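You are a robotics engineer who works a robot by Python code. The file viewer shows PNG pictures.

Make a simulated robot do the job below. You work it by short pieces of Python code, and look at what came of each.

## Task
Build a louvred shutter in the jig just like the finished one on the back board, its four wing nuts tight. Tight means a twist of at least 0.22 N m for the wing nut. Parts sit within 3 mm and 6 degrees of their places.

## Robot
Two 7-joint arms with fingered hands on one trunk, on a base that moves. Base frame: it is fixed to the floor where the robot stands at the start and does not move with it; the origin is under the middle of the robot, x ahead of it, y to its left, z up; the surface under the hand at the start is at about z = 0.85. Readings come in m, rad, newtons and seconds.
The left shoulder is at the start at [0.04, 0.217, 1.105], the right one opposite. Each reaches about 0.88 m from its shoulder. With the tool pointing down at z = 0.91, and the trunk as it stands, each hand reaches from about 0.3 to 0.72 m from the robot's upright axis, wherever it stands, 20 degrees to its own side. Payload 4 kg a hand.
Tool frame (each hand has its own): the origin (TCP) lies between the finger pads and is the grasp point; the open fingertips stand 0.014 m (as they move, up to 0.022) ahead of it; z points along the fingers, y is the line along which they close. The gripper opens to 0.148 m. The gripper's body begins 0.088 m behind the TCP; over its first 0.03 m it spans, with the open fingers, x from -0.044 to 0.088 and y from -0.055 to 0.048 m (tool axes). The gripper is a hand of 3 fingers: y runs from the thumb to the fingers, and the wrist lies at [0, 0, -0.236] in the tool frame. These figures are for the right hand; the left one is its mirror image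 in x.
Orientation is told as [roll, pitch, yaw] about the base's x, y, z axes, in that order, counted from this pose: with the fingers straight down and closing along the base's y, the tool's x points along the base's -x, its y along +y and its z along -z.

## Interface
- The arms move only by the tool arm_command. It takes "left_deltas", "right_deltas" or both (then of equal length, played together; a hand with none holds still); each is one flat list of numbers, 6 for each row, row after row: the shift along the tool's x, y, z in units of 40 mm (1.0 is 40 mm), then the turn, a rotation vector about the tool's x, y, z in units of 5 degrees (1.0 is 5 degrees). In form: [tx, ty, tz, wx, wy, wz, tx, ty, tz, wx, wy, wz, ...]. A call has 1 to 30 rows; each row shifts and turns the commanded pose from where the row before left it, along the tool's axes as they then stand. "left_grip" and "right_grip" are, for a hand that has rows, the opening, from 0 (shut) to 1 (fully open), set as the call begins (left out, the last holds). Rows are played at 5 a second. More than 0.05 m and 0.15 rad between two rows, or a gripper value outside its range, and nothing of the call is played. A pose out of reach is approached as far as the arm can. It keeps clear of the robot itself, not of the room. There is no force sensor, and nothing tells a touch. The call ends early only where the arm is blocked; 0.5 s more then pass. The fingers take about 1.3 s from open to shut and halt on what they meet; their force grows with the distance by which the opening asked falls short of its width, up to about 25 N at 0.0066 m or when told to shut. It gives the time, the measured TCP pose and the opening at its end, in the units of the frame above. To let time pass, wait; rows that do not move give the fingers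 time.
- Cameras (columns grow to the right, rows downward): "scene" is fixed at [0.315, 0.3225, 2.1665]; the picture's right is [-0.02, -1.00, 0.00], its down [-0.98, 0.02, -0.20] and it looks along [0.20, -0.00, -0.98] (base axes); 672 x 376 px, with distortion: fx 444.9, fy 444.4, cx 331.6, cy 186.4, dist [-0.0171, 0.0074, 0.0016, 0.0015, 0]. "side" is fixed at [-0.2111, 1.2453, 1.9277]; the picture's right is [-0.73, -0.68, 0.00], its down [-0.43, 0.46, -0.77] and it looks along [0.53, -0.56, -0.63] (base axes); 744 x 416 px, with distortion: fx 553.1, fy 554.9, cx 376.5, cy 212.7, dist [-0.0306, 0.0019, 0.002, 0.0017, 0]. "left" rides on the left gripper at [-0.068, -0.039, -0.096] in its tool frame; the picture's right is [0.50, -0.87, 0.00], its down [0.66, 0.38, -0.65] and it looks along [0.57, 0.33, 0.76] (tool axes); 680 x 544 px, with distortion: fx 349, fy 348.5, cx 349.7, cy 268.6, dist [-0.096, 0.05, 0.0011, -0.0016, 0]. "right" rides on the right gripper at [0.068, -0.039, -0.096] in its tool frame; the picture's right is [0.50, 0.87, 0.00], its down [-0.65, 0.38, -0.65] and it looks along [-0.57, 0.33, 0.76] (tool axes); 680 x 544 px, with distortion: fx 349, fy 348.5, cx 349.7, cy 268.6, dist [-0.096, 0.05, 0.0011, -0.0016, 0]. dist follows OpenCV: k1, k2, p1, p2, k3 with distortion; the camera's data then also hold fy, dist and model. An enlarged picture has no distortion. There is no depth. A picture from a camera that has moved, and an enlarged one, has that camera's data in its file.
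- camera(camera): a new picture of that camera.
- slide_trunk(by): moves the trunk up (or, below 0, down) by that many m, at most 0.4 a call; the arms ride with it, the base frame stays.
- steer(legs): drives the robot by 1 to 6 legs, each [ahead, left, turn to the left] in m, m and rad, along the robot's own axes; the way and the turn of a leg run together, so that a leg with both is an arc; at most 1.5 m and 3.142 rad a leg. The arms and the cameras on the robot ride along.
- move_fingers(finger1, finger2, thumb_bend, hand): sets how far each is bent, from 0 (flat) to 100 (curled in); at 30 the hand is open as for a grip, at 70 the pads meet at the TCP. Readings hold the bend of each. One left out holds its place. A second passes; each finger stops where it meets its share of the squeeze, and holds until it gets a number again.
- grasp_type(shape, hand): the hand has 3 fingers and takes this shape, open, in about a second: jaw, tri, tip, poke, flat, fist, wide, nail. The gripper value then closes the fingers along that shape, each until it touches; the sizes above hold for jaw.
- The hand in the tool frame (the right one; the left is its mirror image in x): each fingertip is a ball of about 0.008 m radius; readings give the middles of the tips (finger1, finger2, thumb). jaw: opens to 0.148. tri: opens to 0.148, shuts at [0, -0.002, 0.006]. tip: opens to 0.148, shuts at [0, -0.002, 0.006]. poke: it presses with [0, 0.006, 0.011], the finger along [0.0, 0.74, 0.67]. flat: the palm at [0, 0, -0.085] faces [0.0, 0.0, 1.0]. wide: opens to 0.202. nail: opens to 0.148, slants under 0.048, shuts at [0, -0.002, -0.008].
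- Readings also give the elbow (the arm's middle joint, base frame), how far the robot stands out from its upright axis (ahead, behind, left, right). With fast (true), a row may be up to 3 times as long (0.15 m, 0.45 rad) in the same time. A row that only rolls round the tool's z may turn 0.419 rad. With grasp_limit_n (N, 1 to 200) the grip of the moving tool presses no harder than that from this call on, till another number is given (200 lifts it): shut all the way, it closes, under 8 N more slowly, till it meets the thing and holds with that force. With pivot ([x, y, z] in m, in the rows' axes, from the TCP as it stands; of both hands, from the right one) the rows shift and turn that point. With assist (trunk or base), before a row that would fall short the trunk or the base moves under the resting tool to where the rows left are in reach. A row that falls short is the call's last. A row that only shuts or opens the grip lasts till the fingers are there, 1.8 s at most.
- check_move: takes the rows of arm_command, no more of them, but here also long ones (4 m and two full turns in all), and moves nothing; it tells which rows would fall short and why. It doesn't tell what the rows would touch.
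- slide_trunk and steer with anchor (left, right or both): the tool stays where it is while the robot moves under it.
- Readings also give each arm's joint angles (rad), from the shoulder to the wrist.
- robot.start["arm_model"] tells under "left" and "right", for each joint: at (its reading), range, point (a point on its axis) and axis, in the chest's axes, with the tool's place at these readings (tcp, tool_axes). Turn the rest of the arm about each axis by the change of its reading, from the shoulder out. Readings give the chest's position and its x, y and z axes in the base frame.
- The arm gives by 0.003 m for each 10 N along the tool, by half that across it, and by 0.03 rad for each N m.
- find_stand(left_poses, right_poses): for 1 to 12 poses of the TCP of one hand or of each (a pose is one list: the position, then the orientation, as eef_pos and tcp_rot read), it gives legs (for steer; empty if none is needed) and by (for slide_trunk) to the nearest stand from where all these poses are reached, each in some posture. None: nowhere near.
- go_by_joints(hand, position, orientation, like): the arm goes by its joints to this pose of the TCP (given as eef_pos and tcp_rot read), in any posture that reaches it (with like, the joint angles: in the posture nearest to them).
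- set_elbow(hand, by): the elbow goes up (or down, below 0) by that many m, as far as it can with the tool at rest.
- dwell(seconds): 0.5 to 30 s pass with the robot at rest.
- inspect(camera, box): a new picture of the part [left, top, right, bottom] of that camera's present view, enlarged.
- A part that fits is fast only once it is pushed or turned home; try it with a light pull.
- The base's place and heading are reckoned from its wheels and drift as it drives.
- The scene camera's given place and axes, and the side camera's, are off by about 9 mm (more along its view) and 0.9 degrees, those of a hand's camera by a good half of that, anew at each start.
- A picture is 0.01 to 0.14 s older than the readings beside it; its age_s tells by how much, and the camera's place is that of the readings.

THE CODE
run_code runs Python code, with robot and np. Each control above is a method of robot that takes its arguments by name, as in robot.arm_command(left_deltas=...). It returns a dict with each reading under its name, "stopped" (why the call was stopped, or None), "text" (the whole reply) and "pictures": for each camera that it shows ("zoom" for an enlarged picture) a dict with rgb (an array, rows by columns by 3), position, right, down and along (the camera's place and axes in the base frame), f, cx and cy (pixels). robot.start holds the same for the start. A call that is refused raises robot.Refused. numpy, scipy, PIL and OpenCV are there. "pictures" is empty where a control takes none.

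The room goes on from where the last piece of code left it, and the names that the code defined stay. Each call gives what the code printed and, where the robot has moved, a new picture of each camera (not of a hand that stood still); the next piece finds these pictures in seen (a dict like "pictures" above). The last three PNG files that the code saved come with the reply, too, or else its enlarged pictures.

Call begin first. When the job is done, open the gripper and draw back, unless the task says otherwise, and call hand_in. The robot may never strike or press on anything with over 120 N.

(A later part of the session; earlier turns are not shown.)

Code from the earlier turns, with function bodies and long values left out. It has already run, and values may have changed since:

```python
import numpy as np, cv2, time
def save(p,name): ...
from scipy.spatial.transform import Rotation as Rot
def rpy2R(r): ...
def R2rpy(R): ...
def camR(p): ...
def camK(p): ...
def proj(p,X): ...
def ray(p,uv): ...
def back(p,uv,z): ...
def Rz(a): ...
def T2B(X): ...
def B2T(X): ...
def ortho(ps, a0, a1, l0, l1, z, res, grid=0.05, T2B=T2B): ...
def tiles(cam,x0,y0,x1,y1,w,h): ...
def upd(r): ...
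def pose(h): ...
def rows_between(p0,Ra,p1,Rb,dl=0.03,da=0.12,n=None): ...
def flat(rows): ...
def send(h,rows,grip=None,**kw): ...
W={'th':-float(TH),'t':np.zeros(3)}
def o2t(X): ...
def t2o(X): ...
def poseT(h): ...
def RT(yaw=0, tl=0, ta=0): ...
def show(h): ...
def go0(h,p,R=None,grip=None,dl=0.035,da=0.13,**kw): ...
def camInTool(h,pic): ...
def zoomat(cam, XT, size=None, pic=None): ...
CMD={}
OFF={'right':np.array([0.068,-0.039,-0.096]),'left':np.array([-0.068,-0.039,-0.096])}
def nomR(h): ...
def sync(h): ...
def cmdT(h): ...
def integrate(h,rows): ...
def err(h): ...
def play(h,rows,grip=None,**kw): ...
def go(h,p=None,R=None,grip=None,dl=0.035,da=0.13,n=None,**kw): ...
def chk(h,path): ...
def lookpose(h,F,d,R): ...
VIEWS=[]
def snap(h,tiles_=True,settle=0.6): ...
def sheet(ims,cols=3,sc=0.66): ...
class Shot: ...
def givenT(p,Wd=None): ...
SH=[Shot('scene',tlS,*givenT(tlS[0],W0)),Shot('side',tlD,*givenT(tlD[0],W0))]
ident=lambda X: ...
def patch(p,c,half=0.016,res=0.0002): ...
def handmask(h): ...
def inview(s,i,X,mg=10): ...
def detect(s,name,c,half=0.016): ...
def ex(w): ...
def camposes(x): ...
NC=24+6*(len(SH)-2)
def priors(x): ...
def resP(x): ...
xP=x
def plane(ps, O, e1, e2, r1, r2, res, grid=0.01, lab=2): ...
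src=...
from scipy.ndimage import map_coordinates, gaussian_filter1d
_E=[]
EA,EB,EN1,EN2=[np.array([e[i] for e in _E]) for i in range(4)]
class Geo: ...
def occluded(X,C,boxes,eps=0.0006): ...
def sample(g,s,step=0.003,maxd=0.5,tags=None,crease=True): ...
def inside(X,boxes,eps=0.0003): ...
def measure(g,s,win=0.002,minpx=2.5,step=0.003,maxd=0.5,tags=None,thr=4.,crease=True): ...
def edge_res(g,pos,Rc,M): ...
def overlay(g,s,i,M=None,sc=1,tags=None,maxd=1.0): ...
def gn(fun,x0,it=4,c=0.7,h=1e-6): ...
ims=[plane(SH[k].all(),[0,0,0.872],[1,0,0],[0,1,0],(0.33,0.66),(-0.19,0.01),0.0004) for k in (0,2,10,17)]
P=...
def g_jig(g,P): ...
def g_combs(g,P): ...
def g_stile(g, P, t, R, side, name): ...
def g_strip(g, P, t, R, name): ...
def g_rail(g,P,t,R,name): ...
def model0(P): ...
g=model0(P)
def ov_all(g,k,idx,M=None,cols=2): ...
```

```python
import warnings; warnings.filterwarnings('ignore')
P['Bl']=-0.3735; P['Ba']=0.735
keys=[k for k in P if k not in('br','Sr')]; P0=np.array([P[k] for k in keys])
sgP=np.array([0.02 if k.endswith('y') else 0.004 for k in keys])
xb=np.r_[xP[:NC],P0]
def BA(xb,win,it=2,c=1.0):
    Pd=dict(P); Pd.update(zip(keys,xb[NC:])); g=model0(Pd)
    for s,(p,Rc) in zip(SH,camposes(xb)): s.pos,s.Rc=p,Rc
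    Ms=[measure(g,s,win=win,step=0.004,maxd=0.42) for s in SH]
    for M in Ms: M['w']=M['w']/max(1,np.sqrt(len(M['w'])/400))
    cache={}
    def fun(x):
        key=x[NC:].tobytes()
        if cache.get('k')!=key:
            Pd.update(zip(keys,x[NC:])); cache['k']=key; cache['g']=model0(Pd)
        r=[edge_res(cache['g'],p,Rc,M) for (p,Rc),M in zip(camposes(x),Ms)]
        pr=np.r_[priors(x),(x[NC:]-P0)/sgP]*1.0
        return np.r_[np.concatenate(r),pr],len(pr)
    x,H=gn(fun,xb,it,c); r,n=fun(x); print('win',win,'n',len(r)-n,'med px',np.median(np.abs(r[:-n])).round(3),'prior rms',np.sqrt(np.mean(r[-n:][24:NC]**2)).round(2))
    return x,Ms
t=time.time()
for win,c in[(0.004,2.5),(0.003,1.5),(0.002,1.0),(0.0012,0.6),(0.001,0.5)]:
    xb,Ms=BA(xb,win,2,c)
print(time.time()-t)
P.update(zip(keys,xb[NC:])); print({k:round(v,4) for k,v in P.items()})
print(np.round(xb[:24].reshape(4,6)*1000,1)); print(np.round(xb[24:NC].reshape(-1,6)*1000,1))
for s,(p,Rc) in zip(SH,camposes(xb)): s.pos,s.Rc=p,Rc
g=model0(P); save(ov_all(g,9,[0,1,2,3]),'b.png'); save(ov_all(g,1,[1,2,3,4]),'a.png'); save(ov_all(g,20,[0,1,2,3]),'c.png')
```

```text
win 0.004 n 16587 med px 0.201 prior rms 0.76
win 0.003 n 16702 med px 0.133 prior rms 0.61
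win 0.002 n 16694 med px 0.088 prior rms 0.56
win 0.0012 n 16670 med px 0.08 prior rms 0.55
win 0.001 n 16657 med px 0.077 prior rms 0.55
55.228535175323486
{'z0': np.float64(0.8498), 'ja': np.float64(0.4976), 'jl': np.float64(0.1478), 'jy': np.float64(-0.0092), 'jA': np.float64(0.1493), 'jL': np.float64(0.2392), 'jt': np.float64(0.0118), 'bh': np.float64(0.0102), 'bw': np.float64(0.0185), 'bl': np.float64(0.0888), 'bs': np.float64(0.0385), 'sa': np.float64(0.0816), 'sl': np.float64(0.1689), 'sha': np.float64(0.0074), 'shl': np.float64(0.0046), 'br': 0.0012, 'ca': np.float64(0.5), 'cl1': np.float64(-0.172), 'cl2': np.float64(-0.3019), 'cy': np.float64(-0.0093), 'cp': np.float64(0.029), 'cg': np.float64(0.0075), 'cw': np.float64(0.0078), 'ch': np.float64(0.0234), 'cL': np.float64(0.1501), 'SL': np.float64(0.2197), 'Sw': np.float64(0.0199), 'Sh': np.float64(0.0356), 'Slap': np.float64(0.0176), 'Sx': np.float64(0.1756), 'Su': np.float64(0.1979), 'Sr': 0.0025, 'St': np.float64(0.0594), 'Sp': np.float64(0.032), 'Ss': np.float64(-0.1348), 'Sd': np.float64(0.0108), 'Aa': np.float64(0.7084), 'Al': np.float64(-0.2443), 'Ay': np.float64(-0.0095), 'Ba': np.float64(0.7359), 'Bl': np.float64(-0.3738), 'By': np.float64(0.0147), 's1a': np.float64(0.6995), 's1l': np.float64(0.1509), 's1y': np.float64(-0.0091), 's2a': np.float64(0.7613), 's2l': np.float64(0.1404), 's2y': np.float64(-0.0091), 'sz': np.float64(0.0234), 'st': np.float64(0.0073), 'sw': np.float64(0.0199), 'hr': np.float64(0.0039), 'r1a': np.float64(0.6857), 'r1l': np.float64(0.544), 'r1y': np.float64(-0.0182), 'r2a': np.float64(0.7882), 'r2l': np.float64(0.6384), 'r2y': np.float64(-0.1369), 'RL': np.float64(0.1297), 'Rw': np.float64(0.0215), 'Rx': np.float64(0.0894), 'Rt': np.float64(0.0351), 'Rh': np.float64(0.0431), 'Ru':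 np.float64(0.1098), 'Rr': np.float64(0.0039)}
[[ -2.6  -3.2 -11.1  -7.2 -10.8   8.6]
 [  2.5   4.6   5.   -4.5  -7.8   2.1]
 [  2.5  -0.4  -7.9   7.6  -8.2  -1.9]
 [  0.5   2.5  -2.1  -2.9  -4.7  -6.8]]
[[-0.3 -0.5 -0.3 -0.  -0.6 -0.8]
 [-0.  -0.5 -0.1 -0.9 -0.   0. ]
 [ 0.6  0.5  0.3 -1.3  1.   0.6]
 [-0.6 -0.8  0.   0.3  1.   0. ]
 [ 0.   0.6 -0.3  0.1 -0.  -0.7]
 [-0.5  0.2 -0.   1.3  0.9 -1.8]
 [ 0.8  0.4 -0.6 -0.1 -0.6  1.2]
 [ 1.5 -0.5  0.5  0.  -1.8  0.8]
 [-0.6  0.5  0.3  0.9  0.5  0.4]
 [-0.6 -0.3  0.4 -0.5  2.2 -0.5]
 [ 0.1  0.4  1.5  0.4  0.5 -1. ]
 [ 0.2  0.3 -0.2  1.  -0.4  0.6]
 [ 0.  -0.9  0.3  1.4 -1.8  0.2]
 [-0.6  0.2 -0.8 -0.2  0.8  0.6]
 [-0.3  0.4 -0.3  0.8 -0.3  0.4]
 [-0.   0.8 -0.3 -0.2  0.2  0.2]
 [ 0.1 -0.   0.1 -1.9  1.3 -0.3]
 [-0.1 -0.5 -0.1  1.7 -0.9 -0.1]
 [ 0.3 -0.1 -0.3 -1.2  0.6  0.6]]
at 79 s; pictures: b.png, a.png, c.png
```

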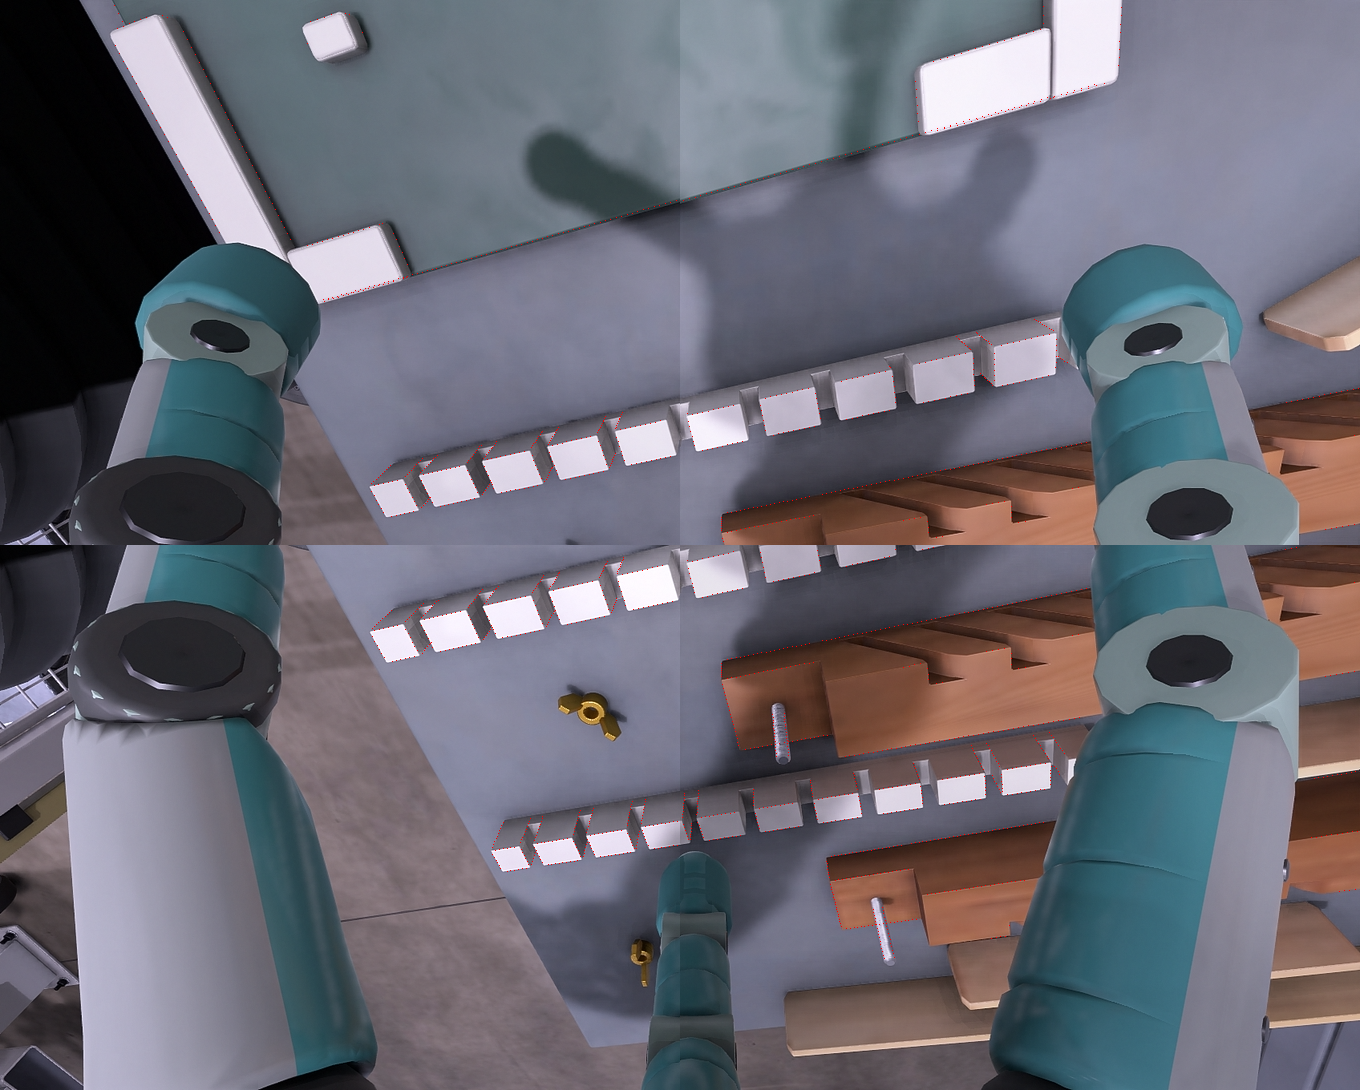

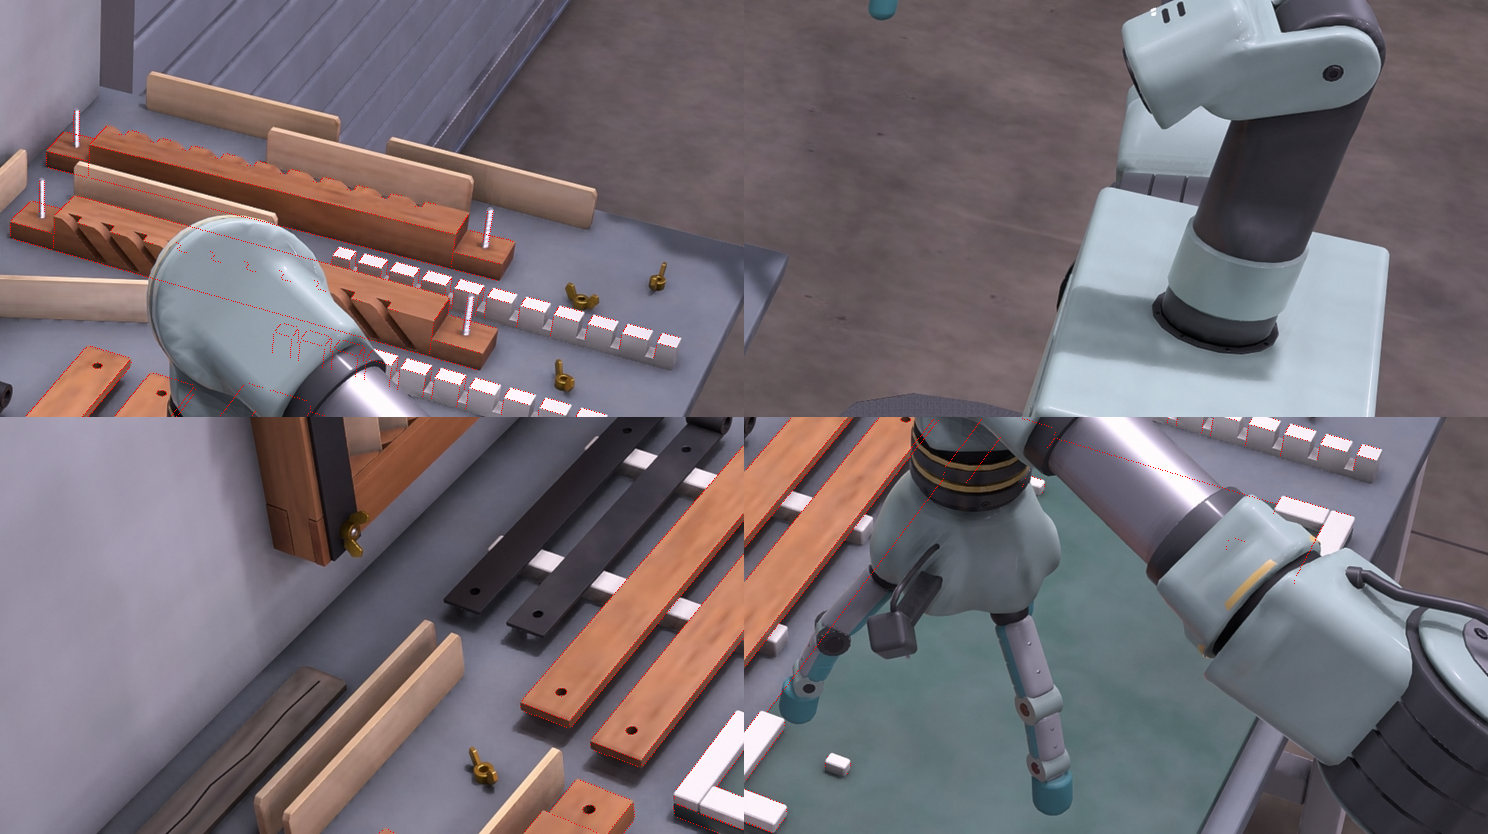

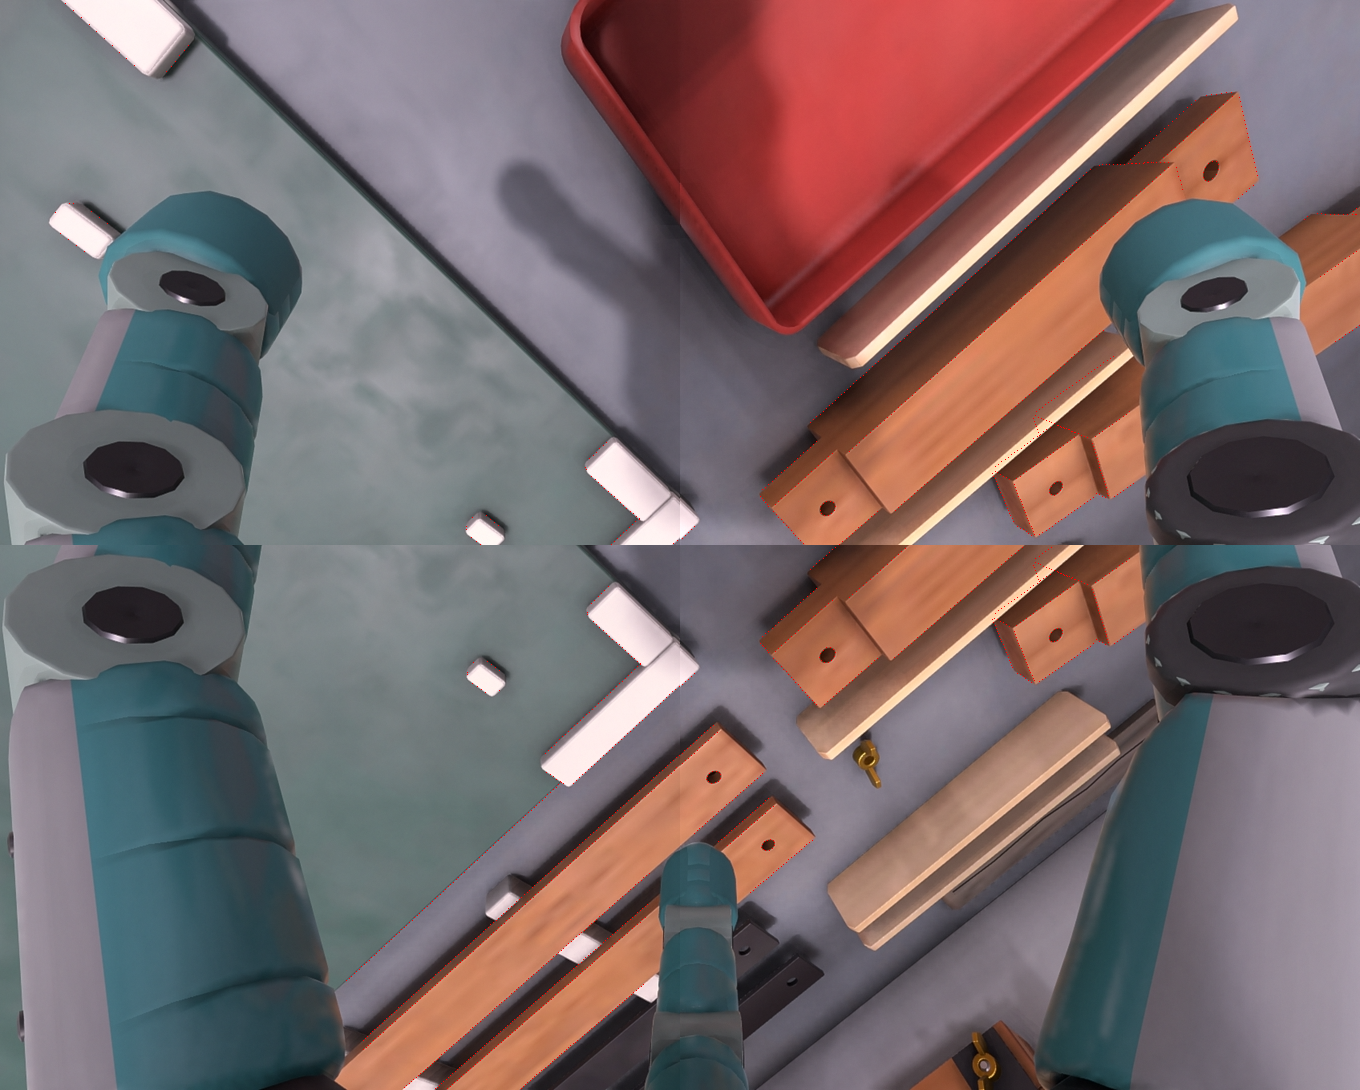

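```python
import pickle,copy
dth=-P['jy']; Rn=Rz(dth); tn=np.array([0.5,0,0.85-P['z0']])-Rn@np.array([P['ja'],P['jl'],0])
for s in SH: s.pos=Rn@s.pos+tn; s.Rc=Rn@s.Rc
W['th']+=dth; W['t']=Rn@W['t']+tn; WSTART=copy.deepcopy(W)
for a,l,y in [('ja','jl','jy'),('Aa','Al','Ay'),('Ba','Bl','By'),('s1a','s1l','s1y'),('s2a','s2l','s2y'),('r1a','r1l','r1y'),('r2a','r2l','r2y')]:
    q=Rn@[P[a],P[l],0]+tn; P[a],P[l]=q[:2]; P[y]+=dth
q=Rn@[P['ca'],P['cl1'],0]+tn; P['cl2']+=q[1]-P['cl1']; P['ca'],P['cl1']=q[:2]; P['cy']+=dth; P['z0']=0.85
P={k:float(v) for k,v in P.items()}; print({k:round(v,4) for k,v in P.items() if k[0] in 'ABrsc'}); print(W)
FIX={'scene':(SH[0].pos.copy(),SH[0].Rc.copy()),'side':(SH[1].pos.copy(),SH[1].Rc.copy())}
DC={'right':(xb[12:15].copy(),ex(xb[15:18])),'left':(xb[18:21].copy(),ex(xb[21:24]))}
# camera in tool frame: nominal (mean over the views) and calibrated
HE={};NOM={}
for h in('right','left'):
    vs=[v for v in VIEWS if v['h']==h]
    o=np.array([v['read'][1].T@(v['full']['position']-v['read'][0]) for v in vs]); Rr=Rot.from_matrix([v['read'][1].T@camR(v['full']) for v in vs])
    print(h,o.mean(0).round(4),o.std(0).round(4),Rot.from_matrix(nomR(h).T@Rr.mean().as_matrix()).as_rotvec().round(4))
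    NOM[h]=(OFF[h],nomR(h)); HE[h]=(OFF[h]+nomR(h)@DC[h][0],nomR(h)@DC[h][1])
def tcp_from_shot(s):
    R=s.Rc@HE[s.name][1].T; return s.pos-R@HE[s.name][0],R
for s in SH[2:]:
    p,R=tcp_from_shot(s); pc,Rc=s.v['cmd']; pc=o2t(pc); Rc=Rz(W['th'])@Rc; pr=o2t(s.v['read'][0])
    print(s.name,'true-cmd',np.round((p-pc)*1000,1),np.round(Rot.from_matrix(R@Rc.T).as_rotvec()*1000,1),'true-read',np.round((p-pr)*1000,1))
save(ortho(SH[0].all(),0.3,1.02,-0.7,0.68,0.89,0.0009,T2B=ident),'a.png')
```

```text
{'sa': 0.0816, 'sl': 0.1689, 'sha': 0.0074, 'shl': 0.0046, 'ca': 0.5054, 'cl1': -0.3198, 'cl2': -0.4497, 'cy': -0.0001, 'cp': 0.029, 'cg': 0.0075, 'cw': 0.0078, 'ch': 0.0234, 'cL': 0.1501, 'Aa': 0.7144, 'Al': -0.3901, 'Ay': -0.0003, 'Ba': 0.7431, 'Bl': -0.5194, 'By': 0.0239, 's1a': 0.7019, 's1l': 0.005, 's1y': 0.0001, 's2a': 0.7638, 's2l': -0.005, 's2y': 0.0001, 'sz': 0.0234, 'st': 0.0073, 'sw': 0.0199, 'r1a': 0.6845, 'r1l': 0.3979, 'r1y': -0.009, 'r2a': 0.7861, 'r2l': 0.4933, 'r2y': -0.1277}
{'th': np.float64(-0.2700472275933483), 't': array([ 0.00381401, -0.15233925,  0.00022325])}
right [ 0.0684 -0.0397 -0.0969] [0.001  0.0008 0.0003] [-0.0005  0.0003 -0.0005]
left [-0.0676 -0.0385 -0.0955] [0.0012 0.0009 0.0008] [ 0.0004 -0.0003 -0.0005]
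right true-cmd [-2.2 -1.8 -0.2] [-2.  -0.9  1.1] true-read [-1.  -0.6  0.6]
right true-cmd [-1.1 -1.6 -0.1] [-6.5 -3.6  3.2] true-read [-0.8 -0.3  0.6]
right true-cmd [-1.4 -1.5 -0.9] [ 1.1  0.2 -2.1] true-read [-0.5 -1.4  1.8]
right true-cmd [-0.3 -1.2  1.3] [-5.  -2.6 -0.8] true-read [-0.  -1.3  1.2]
right true-cmd [-0.2 -0.1  2. ] [-1.4 -1.4  1.7] true-read [-0.1 -0.6  1.5]
right true-cmd [-0.7 -0.1  1.7] [-1.3 -0.2  1.5] true-read [0.1 0.3 0.8]
right true-cmd [-0.7 -0.2  0.6] [ 0.5 -0.4  3. ] true-read [-1.2  0.6  0.1]
right true-cmd [-1.4 -0.4  0.6] [-5.3 -4.1  3.8] true-read [-0.1  0.   0.8]
right true-cmd [-1.7 -1.   0.3] [-3.7  0.8  2.2] true-read [ 0.4 -0.1  1.7]
left true-cmd [-2.  -0.5  3.6] [ 4.7 -0.3  0.6] true-read [ 1.3 -0.4 -0. ]
left true-cmd [-0.  -0.3  2.3] [4.4 0.4 5.2] true-read [ 1.4  0.6 -0.4]
left true-cmd [ 0.7 -1.9  2.1] [0.4 0.1 2.7] true-read [-0.  -1.4 -1.3]
left true-cmd [-0.8 -2.2  1.1] [ 3.   1.4 -0.4] true-read [ 0.4 -0.2 -1.5]
left true-cmd [-0.  -1.6  1.9] [7.3 4.1 1.5] true-read [ 0.4 -0.6  0.1]
left true-cmd [ 0.3 -0.9  1.9] [6.7 1.8 0.3] true-read [ 0.9 -0.7 -1. ]
left true-cmd [-0.3 -2.   1.6] [7.4 3.3 0.6] true-read [-1.1 -1.2 -1.1]
left true-cmd [-1.6  0.5  2.8] [0.  1.1 2.2] true-read [ 1.9 -0.9 -0.2]
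left true-cmd [-0.3 -1.3  1.2] [-0.7  0.4  3.1] true-read [ 0.7 -0.4 -0.9]
left true-cmd [-0.8 -0.4  2.3] [4.  2.7 3.8] true-read [0.5 0.2 0.3]
at 79 s; pictures: a.png
```

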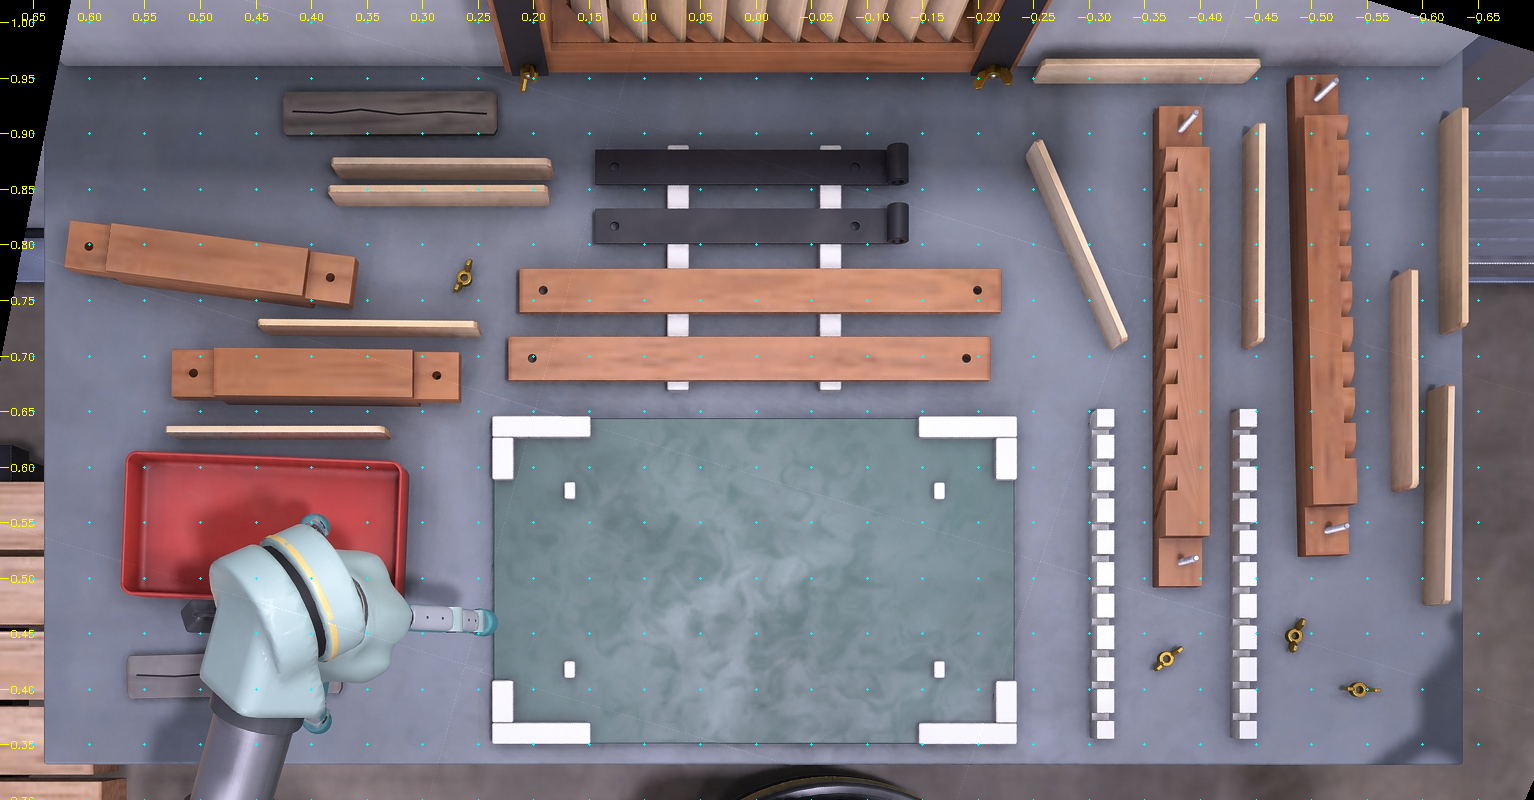

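```python
D=dict(TL=0.099,Tt=0.0025,Th=0.04,KL0=0.127,KL1=0.145,Kw=0.016,Kt=0.003,Kz=0.019,Ku=0.11,Kr=0.004,Kk=0.150,Kkr=0.009,Kkz=0.006)
def g_slat(g,D,t,R,name):
    # local x along it, y its thickness, z its width; origin at its middle
    g.frame(t,R,name); L,tt,h=D['TL'],D['Tt'],D['Th']/2; c=0.003
    g.box([-L+c,-tt,-h],[L-c,tt,h],0.0004,sel=[0,1,2,3],occ=False)
    g.box([-L,-tt,-h+c],[L,tt,h-c],0.0004,sel=[8,9,10,11],occ=False)
    g.box([-L,-tt,-h],[L,tt,h],sel=[])
def g_strap(g,D,t,R,name):
    # local x along it, knuckle at +x, z=0 its top, origin midway between the holes
    g.frame(t,R,name); g.box([-D['KL0'],-D['Kw'],-D['Kt']],[D['KL1'],D['Kw'],0],0.0003,sel=[0,1,2,3,4,5])
    for s in(-1,1): g.circle([s*D['Ku'],0,0],D['Kr'])
    g.cyl([D['Kk'],-D['Kw']+0.003,D['Kkz']],[D['Kk'],D['Kw']-0.003,D['Kkz']],D['Kkr'])
SL0=[((0.963,-0.253),(0.963,-0.453)),((0.894,-0.255),(0.713,-0.331)),((0.909,-0.455),(0.713,-0.4545)),((0.922,-0.638),(0.727,-0.638)),((0.778,-0.593),(0.582,-0.593)),((0.674,-0.626),(0.477,-0.622)),
((0.875,0.382),(0.875,0.185)),((0.851,0.384),(0.850,0.187)),((0.7305,0.447),(0.729,0.251)),((0.635,0.53),(0.635,0.332))]
Q=dict(D)
for i,(a,b) in enumerate(SL0):
    a,b=np.array(a),np.array(b); Q['a%d'%i],Q['l%d'%i]=(a+b)/2; d=a-b; Q['%dy'%i]=np.arctan2(d[1],d[0])
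Q.update(k1a=0.8245,k1l=0.018,k1y=0.,k2a=0.8785,k2l=0.018,k2y=0.,bb=0.9725)
gs=model0(P)
def model1(Q):
    g=Geo(); g.boxes+=gs.boxes
    for i in range(10): g_slat(g,Q,[Q['a%d'%i],Q['l%d'%i],0.85+Q['Th']/2],Rz(Q['%dy'%i]),'t%d'%i)
    for n in('k1','k2'): g_strap(g,Q,[Q[n+'a'],Q[n+'l'],0.85+Q['Kz']],Rz(-np.pi/2+Q[n+'y']),n)
    g.frame([0,0,0],np.eye(3),'bb'); g.line([Q['bb'],0.25,0.85],[Q['bb'],0.6,0.85],[0,0,1])
    return g.done()
def fit(modelf,Q,keys,shots,wins=((0.004,2.5),(0.002,1.2),(0.001,0.6)),sg=None,step=0.004,maxd=0.6,tags=None,verbose=True,thr=4.):
    Q=dict(Q); x0=np.array([Q[k] for k in keys],float); x=x0.copy()
    sgv=np.array([(sg or {}).get(k,0.05 if k.endswith('y') else 0.005) for k in keys])
    for win,c in wins:
        Q.update(zip(keys,x)); g=modelf(Q); Ms=[measure(g,s,win=win,step=step,maxd=maxd,tags=tags,thr=thr) for s in shots]
        def fun(x):
            Q.update(zip(keys,x)); g=modelf(Q)
            r=[edge_res(g,s.pos,s.Rc,M) for s,M in zip(shots,Ms) if M is not None and len(M['e'])]; pr=(x-x0)/sgv
            return np.concatenate(r+[pr]),len(pr)
        x,H=gn(fun,x,2,c)
    r,n=fun(x); r=r[:-n]; sd=np.sqrt(np.diag(np.linalg.inv(H)))
    Q['_sd']=dict(zip(keys,sd)); Q['_n']=len(r); Q['_med']=np.median(np.abs(r)) if len(r) else 9; Q['_Ms']=Ms
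    if verbose: print('fit n',len(r),'med px %.2f'%Q['_med'],'inl %.2f'%np.mean(np.abs(r)<0.7))
    return Q
Q=fit(model1,Q,list(Q),SH,wins=((0.003,2.5),(0.003,2),(0.002,1.2),(0.0015,0.8),(0.001,0.6)))
print({k:round(float(v),4) for k,v in Q.items() if k[0]!='_'})
g=model1(Q); save(ov_all(g,0,[1,2,3,4,5,6]),'a.png'); save(ov_all(g,1,[0,1,3,4]),'b.png')
```

```text
fit n 8215 med px 0.15 inl 0.95
{'TL': 0.099, 'Tt': 0.0031, 'Th': 0.0393, 'KL0': 0.1293, 'KL1': 0.145, 'Kw': 0.0161, 'Kt': 0.0002, 'Kz': 0.0193, 'Ku': 0.11, 'Kr': 0.0036, 'Kk': 0.1475, 'Kkr': 0.0098, 'Kkz': 0.0066, 'a0': 0.9651, 'l0': -0.357, '0y': 1.5701, 'a1': 0.8052, 'l1': -0.294, '1y': 0.4105, 'a2': 0.8134, 'l2': -0.4556, '2y': -0.0052, 'a3': 0.8271, 'l3': -0.6387, '3y': 0.0007, 'a4': 0.681, 'l4': -0.5937, '4y': 0.0032, 'a5': 0.5767, 'l5': -0.6247, '5y': -0.0185, 'a6': 0.8758, 'l6': 0.2843, '6y': 1.5677, 'a7': 0.8512, 'l7': 0.2871, '7y': 1.5721, 'a8': 0.7298, 'l8': 0.3507, '8y': 1.561, 'a9': 0.6342, 'l9': 0.4344, '9y': 1.572, 'k1a': 0.8239, 'k1l': 0.0179, 'k1y': 0.0004, 'k2a': 0.8777, 'k2l': 0.0177, 'k2y': -0.0005, 'bb': 0.979}
at 79 s; pictures: a.png, b.png
```

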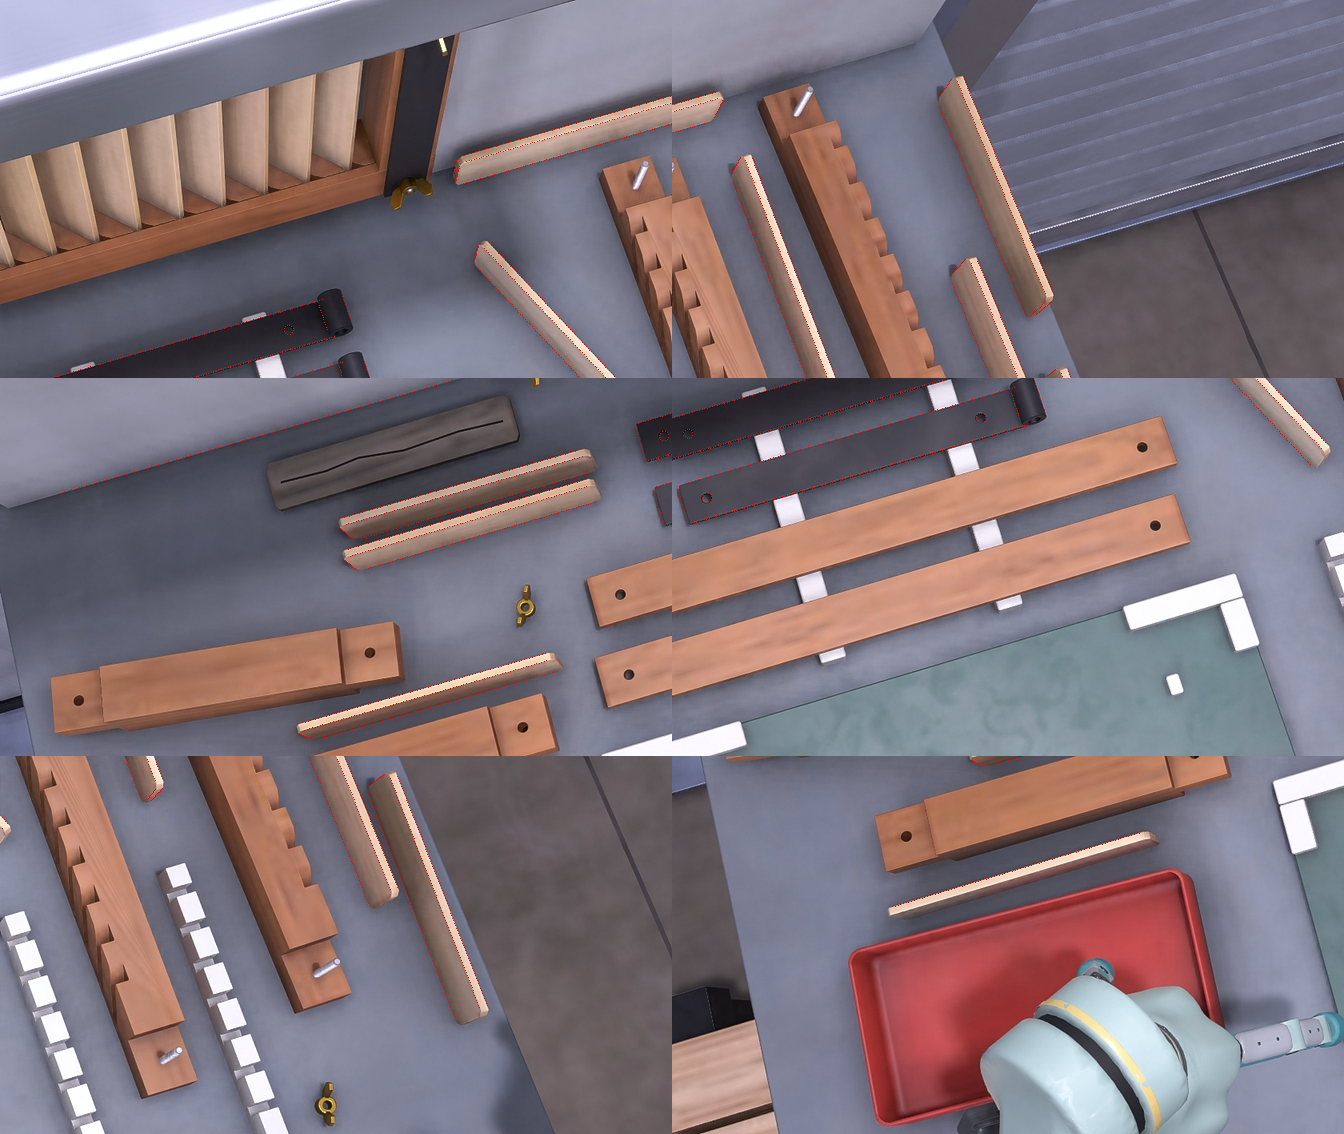

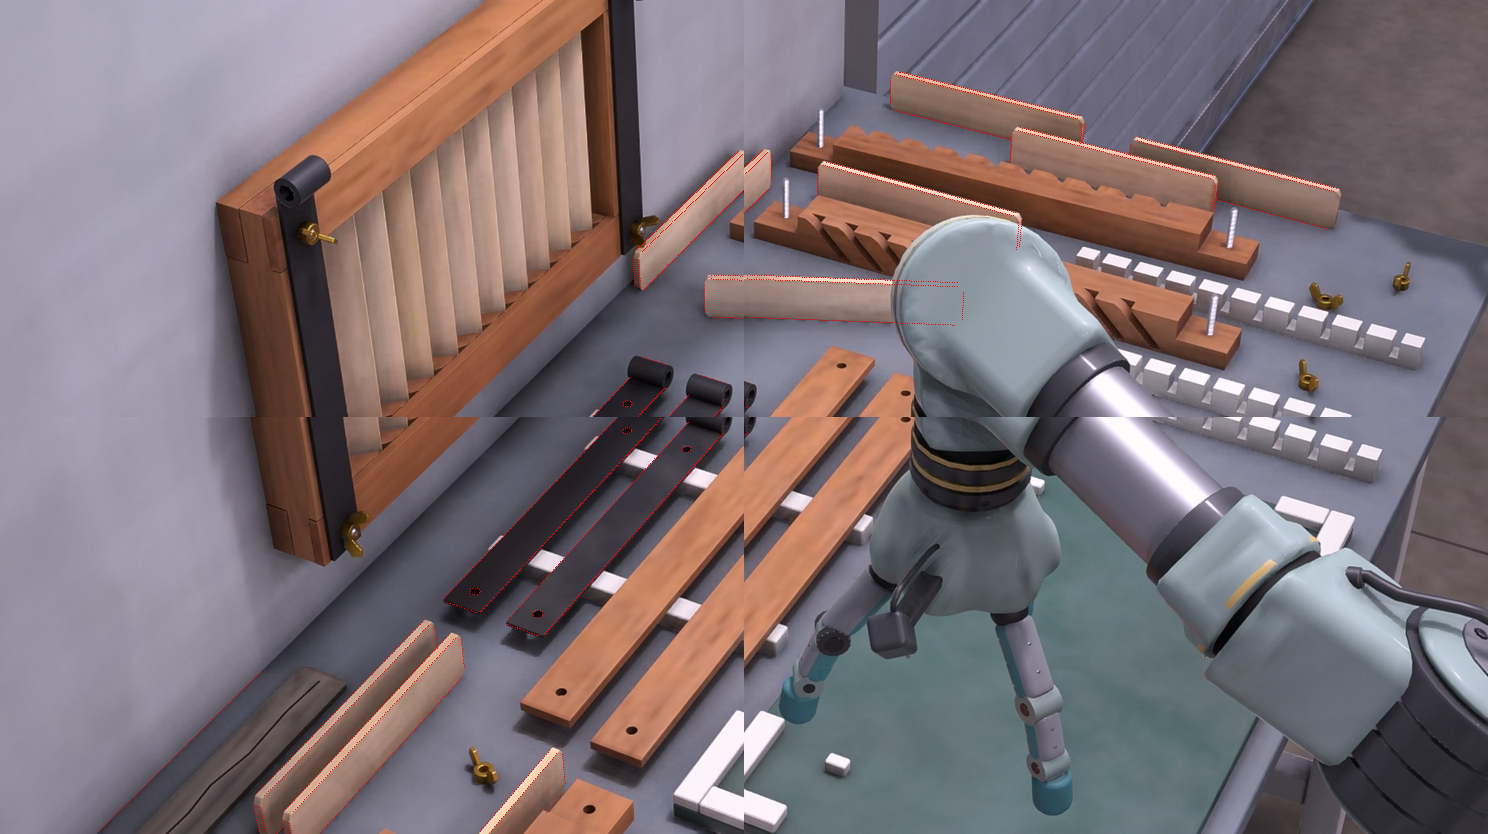

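```python
D.update(TL=0.099,Tt=0.003,Th=0.0396,KL0=0.1295,Kt=0.003,Kz=0.0193,Kr=0.0037,Kk=0.1475,Kkr=0.0098,Kkz=0.0066)
SLAT=[(Q['a%d'%i],Q['l%d'%i],Q['%dy'%i]) for i in range(10)]
def shift_cmd(h,dp,dw=(0,0,0)):
    p,R=CMD[h]; Rb=Rz(-W['th']); CMD[h]=(p+Rb@np.array(dp),ex(Rb@np.array(dw))@R)
shift_cmd('right',[-0.001,-0.0008,0.0005],[-0.002,-0.001,0.0015]); shift_cmd('left',[-0.0004,-0.001,0.002],[0.003,0.0015,0.002])
def shot_from(h,pics,full):
    pos,Rc=givenT(full); s=Shot(h,pics,pos+Rc@DC[h][0],Rc@DC[h][1]); s.full=full; return s
def hbox(h,X,k,s=None):
    # box of a hand picture around table point X at enlargement k
    p,R=cmdT(h); f=dict(robot.start['pictures'][h]); f['position']=p+R@HE[h][0]; f['right'],f['down'],f['along']=(R@HE[h][1]).T
    uv=proj(f,X)[0]; w,hh=680/k,544/k; x0=int(np.clip(uv[0]-w/2,0,680-w)); y0=int(np.clip(uv[1]-hh/2,0,544-hh)); return [x0,y0,int(x0+w),int(y0+hh)]
def hshot(h,Xs=None,k=3):
    full=robot.camera(camera=h)['pictures'][h]
    boxes=[(0,0,340,272),(340,0,680,272),(0,200,340,472),(340,200,680,472),(170,60,510,332)] if Xs is None else [hbox(h,X,k) for X in Xs]
    return shot_from(h,[robot.inspect(camera=h,box=list(b))['pictures']['zoom'] for b in boxes],full)
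def fbox(cam,X,k):
    f=dict(robot.start['pictures'][cam]); f['position']=FIX[cam][0]; f['right'],f['down'],f['along']=FIX[cam][1].T
    uv=proj(f,X)[0]; Wd,H={'scene':(672,376),'side':(744,416)}[cam]; w=Wd/k; h=H/k
    x0=int(np.clip(uv[0]-w/2,0,Wd-w)); y0=int(np.clip(uv[1]-h/2,0,H-h)); return [x0,y0,int(x0+w),int(y0+h)]
def fshot(cam,Xs,k=6):
    return Shot(cam,[robot.inspect(camera=cam,box=fbox(cam,X,k))['pictures']['zoom'] for X in Xs],*FIX[cam])
show('left'); show('right')
print(chk('right',[([0.45,-0.35,1.1],RT(45)),([0.5,-0.1,0.98],RT(90))]))
Rl=RT(120,0,-35); pl=lookpose('left',[0.5,-0.1,0.97],0.34,Rl); print(pl,Rl@nomR('left')[:,2]); print(chk('left',[(pl,Rl)]))
```

```text
left [0.4476 0.3017 1.1036] [-1.7000e-01  6.0000e-02  1.2055e+02] q [2.41, 1.045, -2.061, 1.461, -2.094, 2.372, 0.003] op 0.1478
right [ 0.3389 -0.6304  1.1486] [-0.11  0.11 90.7 ] q [2.957, 1.19, -2.405, 1.672, -2.265, 2.719, -0.78] op 0.1479
every row is in reach
right fingertips at the last pose, as now bent (base frame): [[0.445, 0.104, 0.974], [0.407, 0.241, 0.974], [0.544, 0.205, 0.974]]
[0.50022171 0.1103995  1.01947302] [ 9.69281608e-06 -9.69635117e-01 -2.44556209e-01]
every row is in reach
left fingertips at the last pose, as now bent (base frame): [[0.33, 0.395, 0.992], [0.426, 0.317, 1.062], [0.467, 0.433, 0.992]]
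at 79 s; pictures: scene, side
```

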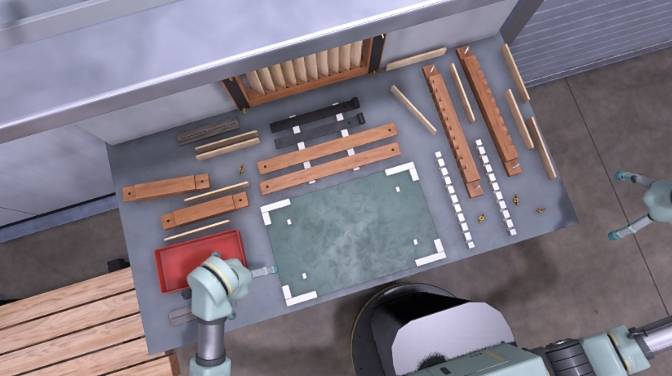

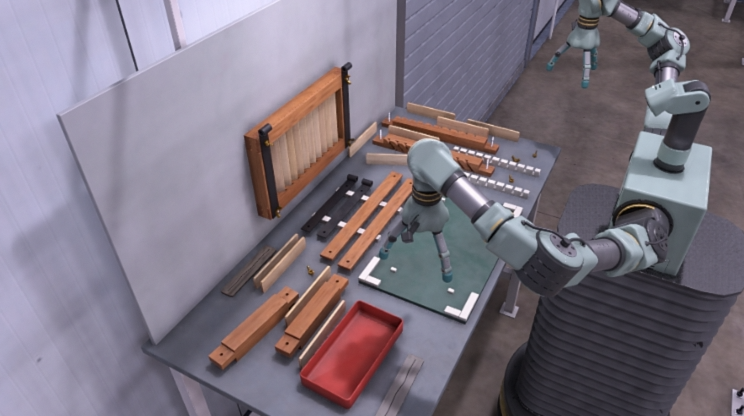

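```python
go('right',[0.45,-0.35,1.1],RT(70)); go('right',[0.5,-0.1,0.98],RT(90))
pl=lookpose('left',[0.5,-0.1,1.0],0.40,Rl); go('left',pl,Rl); show('right'); show('left')
def grip(h,op,**kw):
    return play(h,[[0]*6],grip=op/0.148,**kw)
ims=[];own=[]
for shape,ops in [('jaw',[0.07,0.03,0.012,0.0]),('tip',[0.03,0.0]),('nail',[0.045,0.03,0.012,0.0])]:
    upd(robot.grasp_type(shape=shape,hand='right'))
    for op in ops:
        r=grip('right',op); r=upd(robot.dwell(seconds=0.5)); print(shape,op,r['right_opening'],r['right_bend'],r['right_fingertips'])
        s=hshot('left',[[0.5,-0.1,1.02]],2.5); p,R=cmdT('right')
        im=plane(s.all(),p,R[:,1],-R[:,2],(-0.07,0.07),(-0.025,0.115),0.0004); cv2.putText(im,'%s %.3f'%(shape,op),(120,340),0,0.6,(255,255,255),1); ims.append(im)
        own.append(robot.camera(camera='right')['pictures']['right']['rgb'])
save(sheet(ims,4,1),'a.png'); save(sheet(own,4,0.55),'b.png')
```

```text
right [ 0.5029 -0.0988  0.9809] [ 0.    0.11 90.01] q [1.813, 0.073, -1.567, 1.384, -2.007, 2.007, 0.661] op 0.1479
left [0.4989 0.1716 1.0667] [ 19.65  29.91 125.53] q [1.934, 1.049, -1.62, 1.398, -1.513, 1.972, 0.333] op 0.1478
jaw 0.07 0.0697 [51.0, 51.0, 51.0] [[0.0363, 0.0219, 0.0065], [-0.0364, 0.021, 0.0052], [-0.0005, -0.0432, 0.0058]]
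jaw 0.03 0.0291 [62.0, 62.0, 62.0] [[0.0201, 0.0124, 0.0062], [-0.0199, 0.0118, 0.006], [-0.0008, -0.0229, 0.0064]]
jaw 0.012 0.0123 [67.0, 67.0, 66.0] [[0.0122, 0.0063, 0.0054], [-0.0112, 0.0077, 0.0061], [-0.0002, -0.0147, 0.0042]]
jaw 0.0 0.0001 [71.0, 71.0, 70.0] [[0.005, 0.0032, 0.0058], [-0.0051, 0.0031, 0.0055], [0.0004, -0.0055, 0.0049]]
tip 0.03 0.0298 [62.0, 62.0, 62.0] [[0.0197, 0.0117, 0.0062], [-0.0203, 0.0113, 0.005], [0.0002, -0.0226, 0.0063]]
tip 0.0 0.0 [71.0, 70.0, 70.0] [[0.005, 0.0041, 0.0062], [-0.0054, 0.0042, 0.0067], [-0.0002, -0.0033, 0.006]]
nail 0.045 0.0467 [62.0, 62.0, 50.0] [[0.0265, 0.0149, -0.0088], [-0.0259, 0.0151, -0.0082], [0.0, -0.0308, -0.0072]]
nail 0.03 0.0285 [67.0, 67.0, 55.0] [[0.019, 0.0111, -0.0078], [-0.0189, 0.0112, -0.0083], [-0.0006, -0.0223, -0.0083]]
nail 0.012 0.0119 [72.0, 72.0, 60.0] [[0.0129, 0.0053, -0.0082], [-0.0123, 0.0073, -0.0078], [-0.001, -0.0133, -0.0076]]
nail 0.0 0.0 [75.0, 75.0, 65.0] [[0.0052, 0.0033, -0.0075], [-0.0058, 0.0033, -0.0086], [-0.0002, -0.0047, -0.0086]]
at 112 s; pictures: scene, right, left, side, a.png, b.png
```

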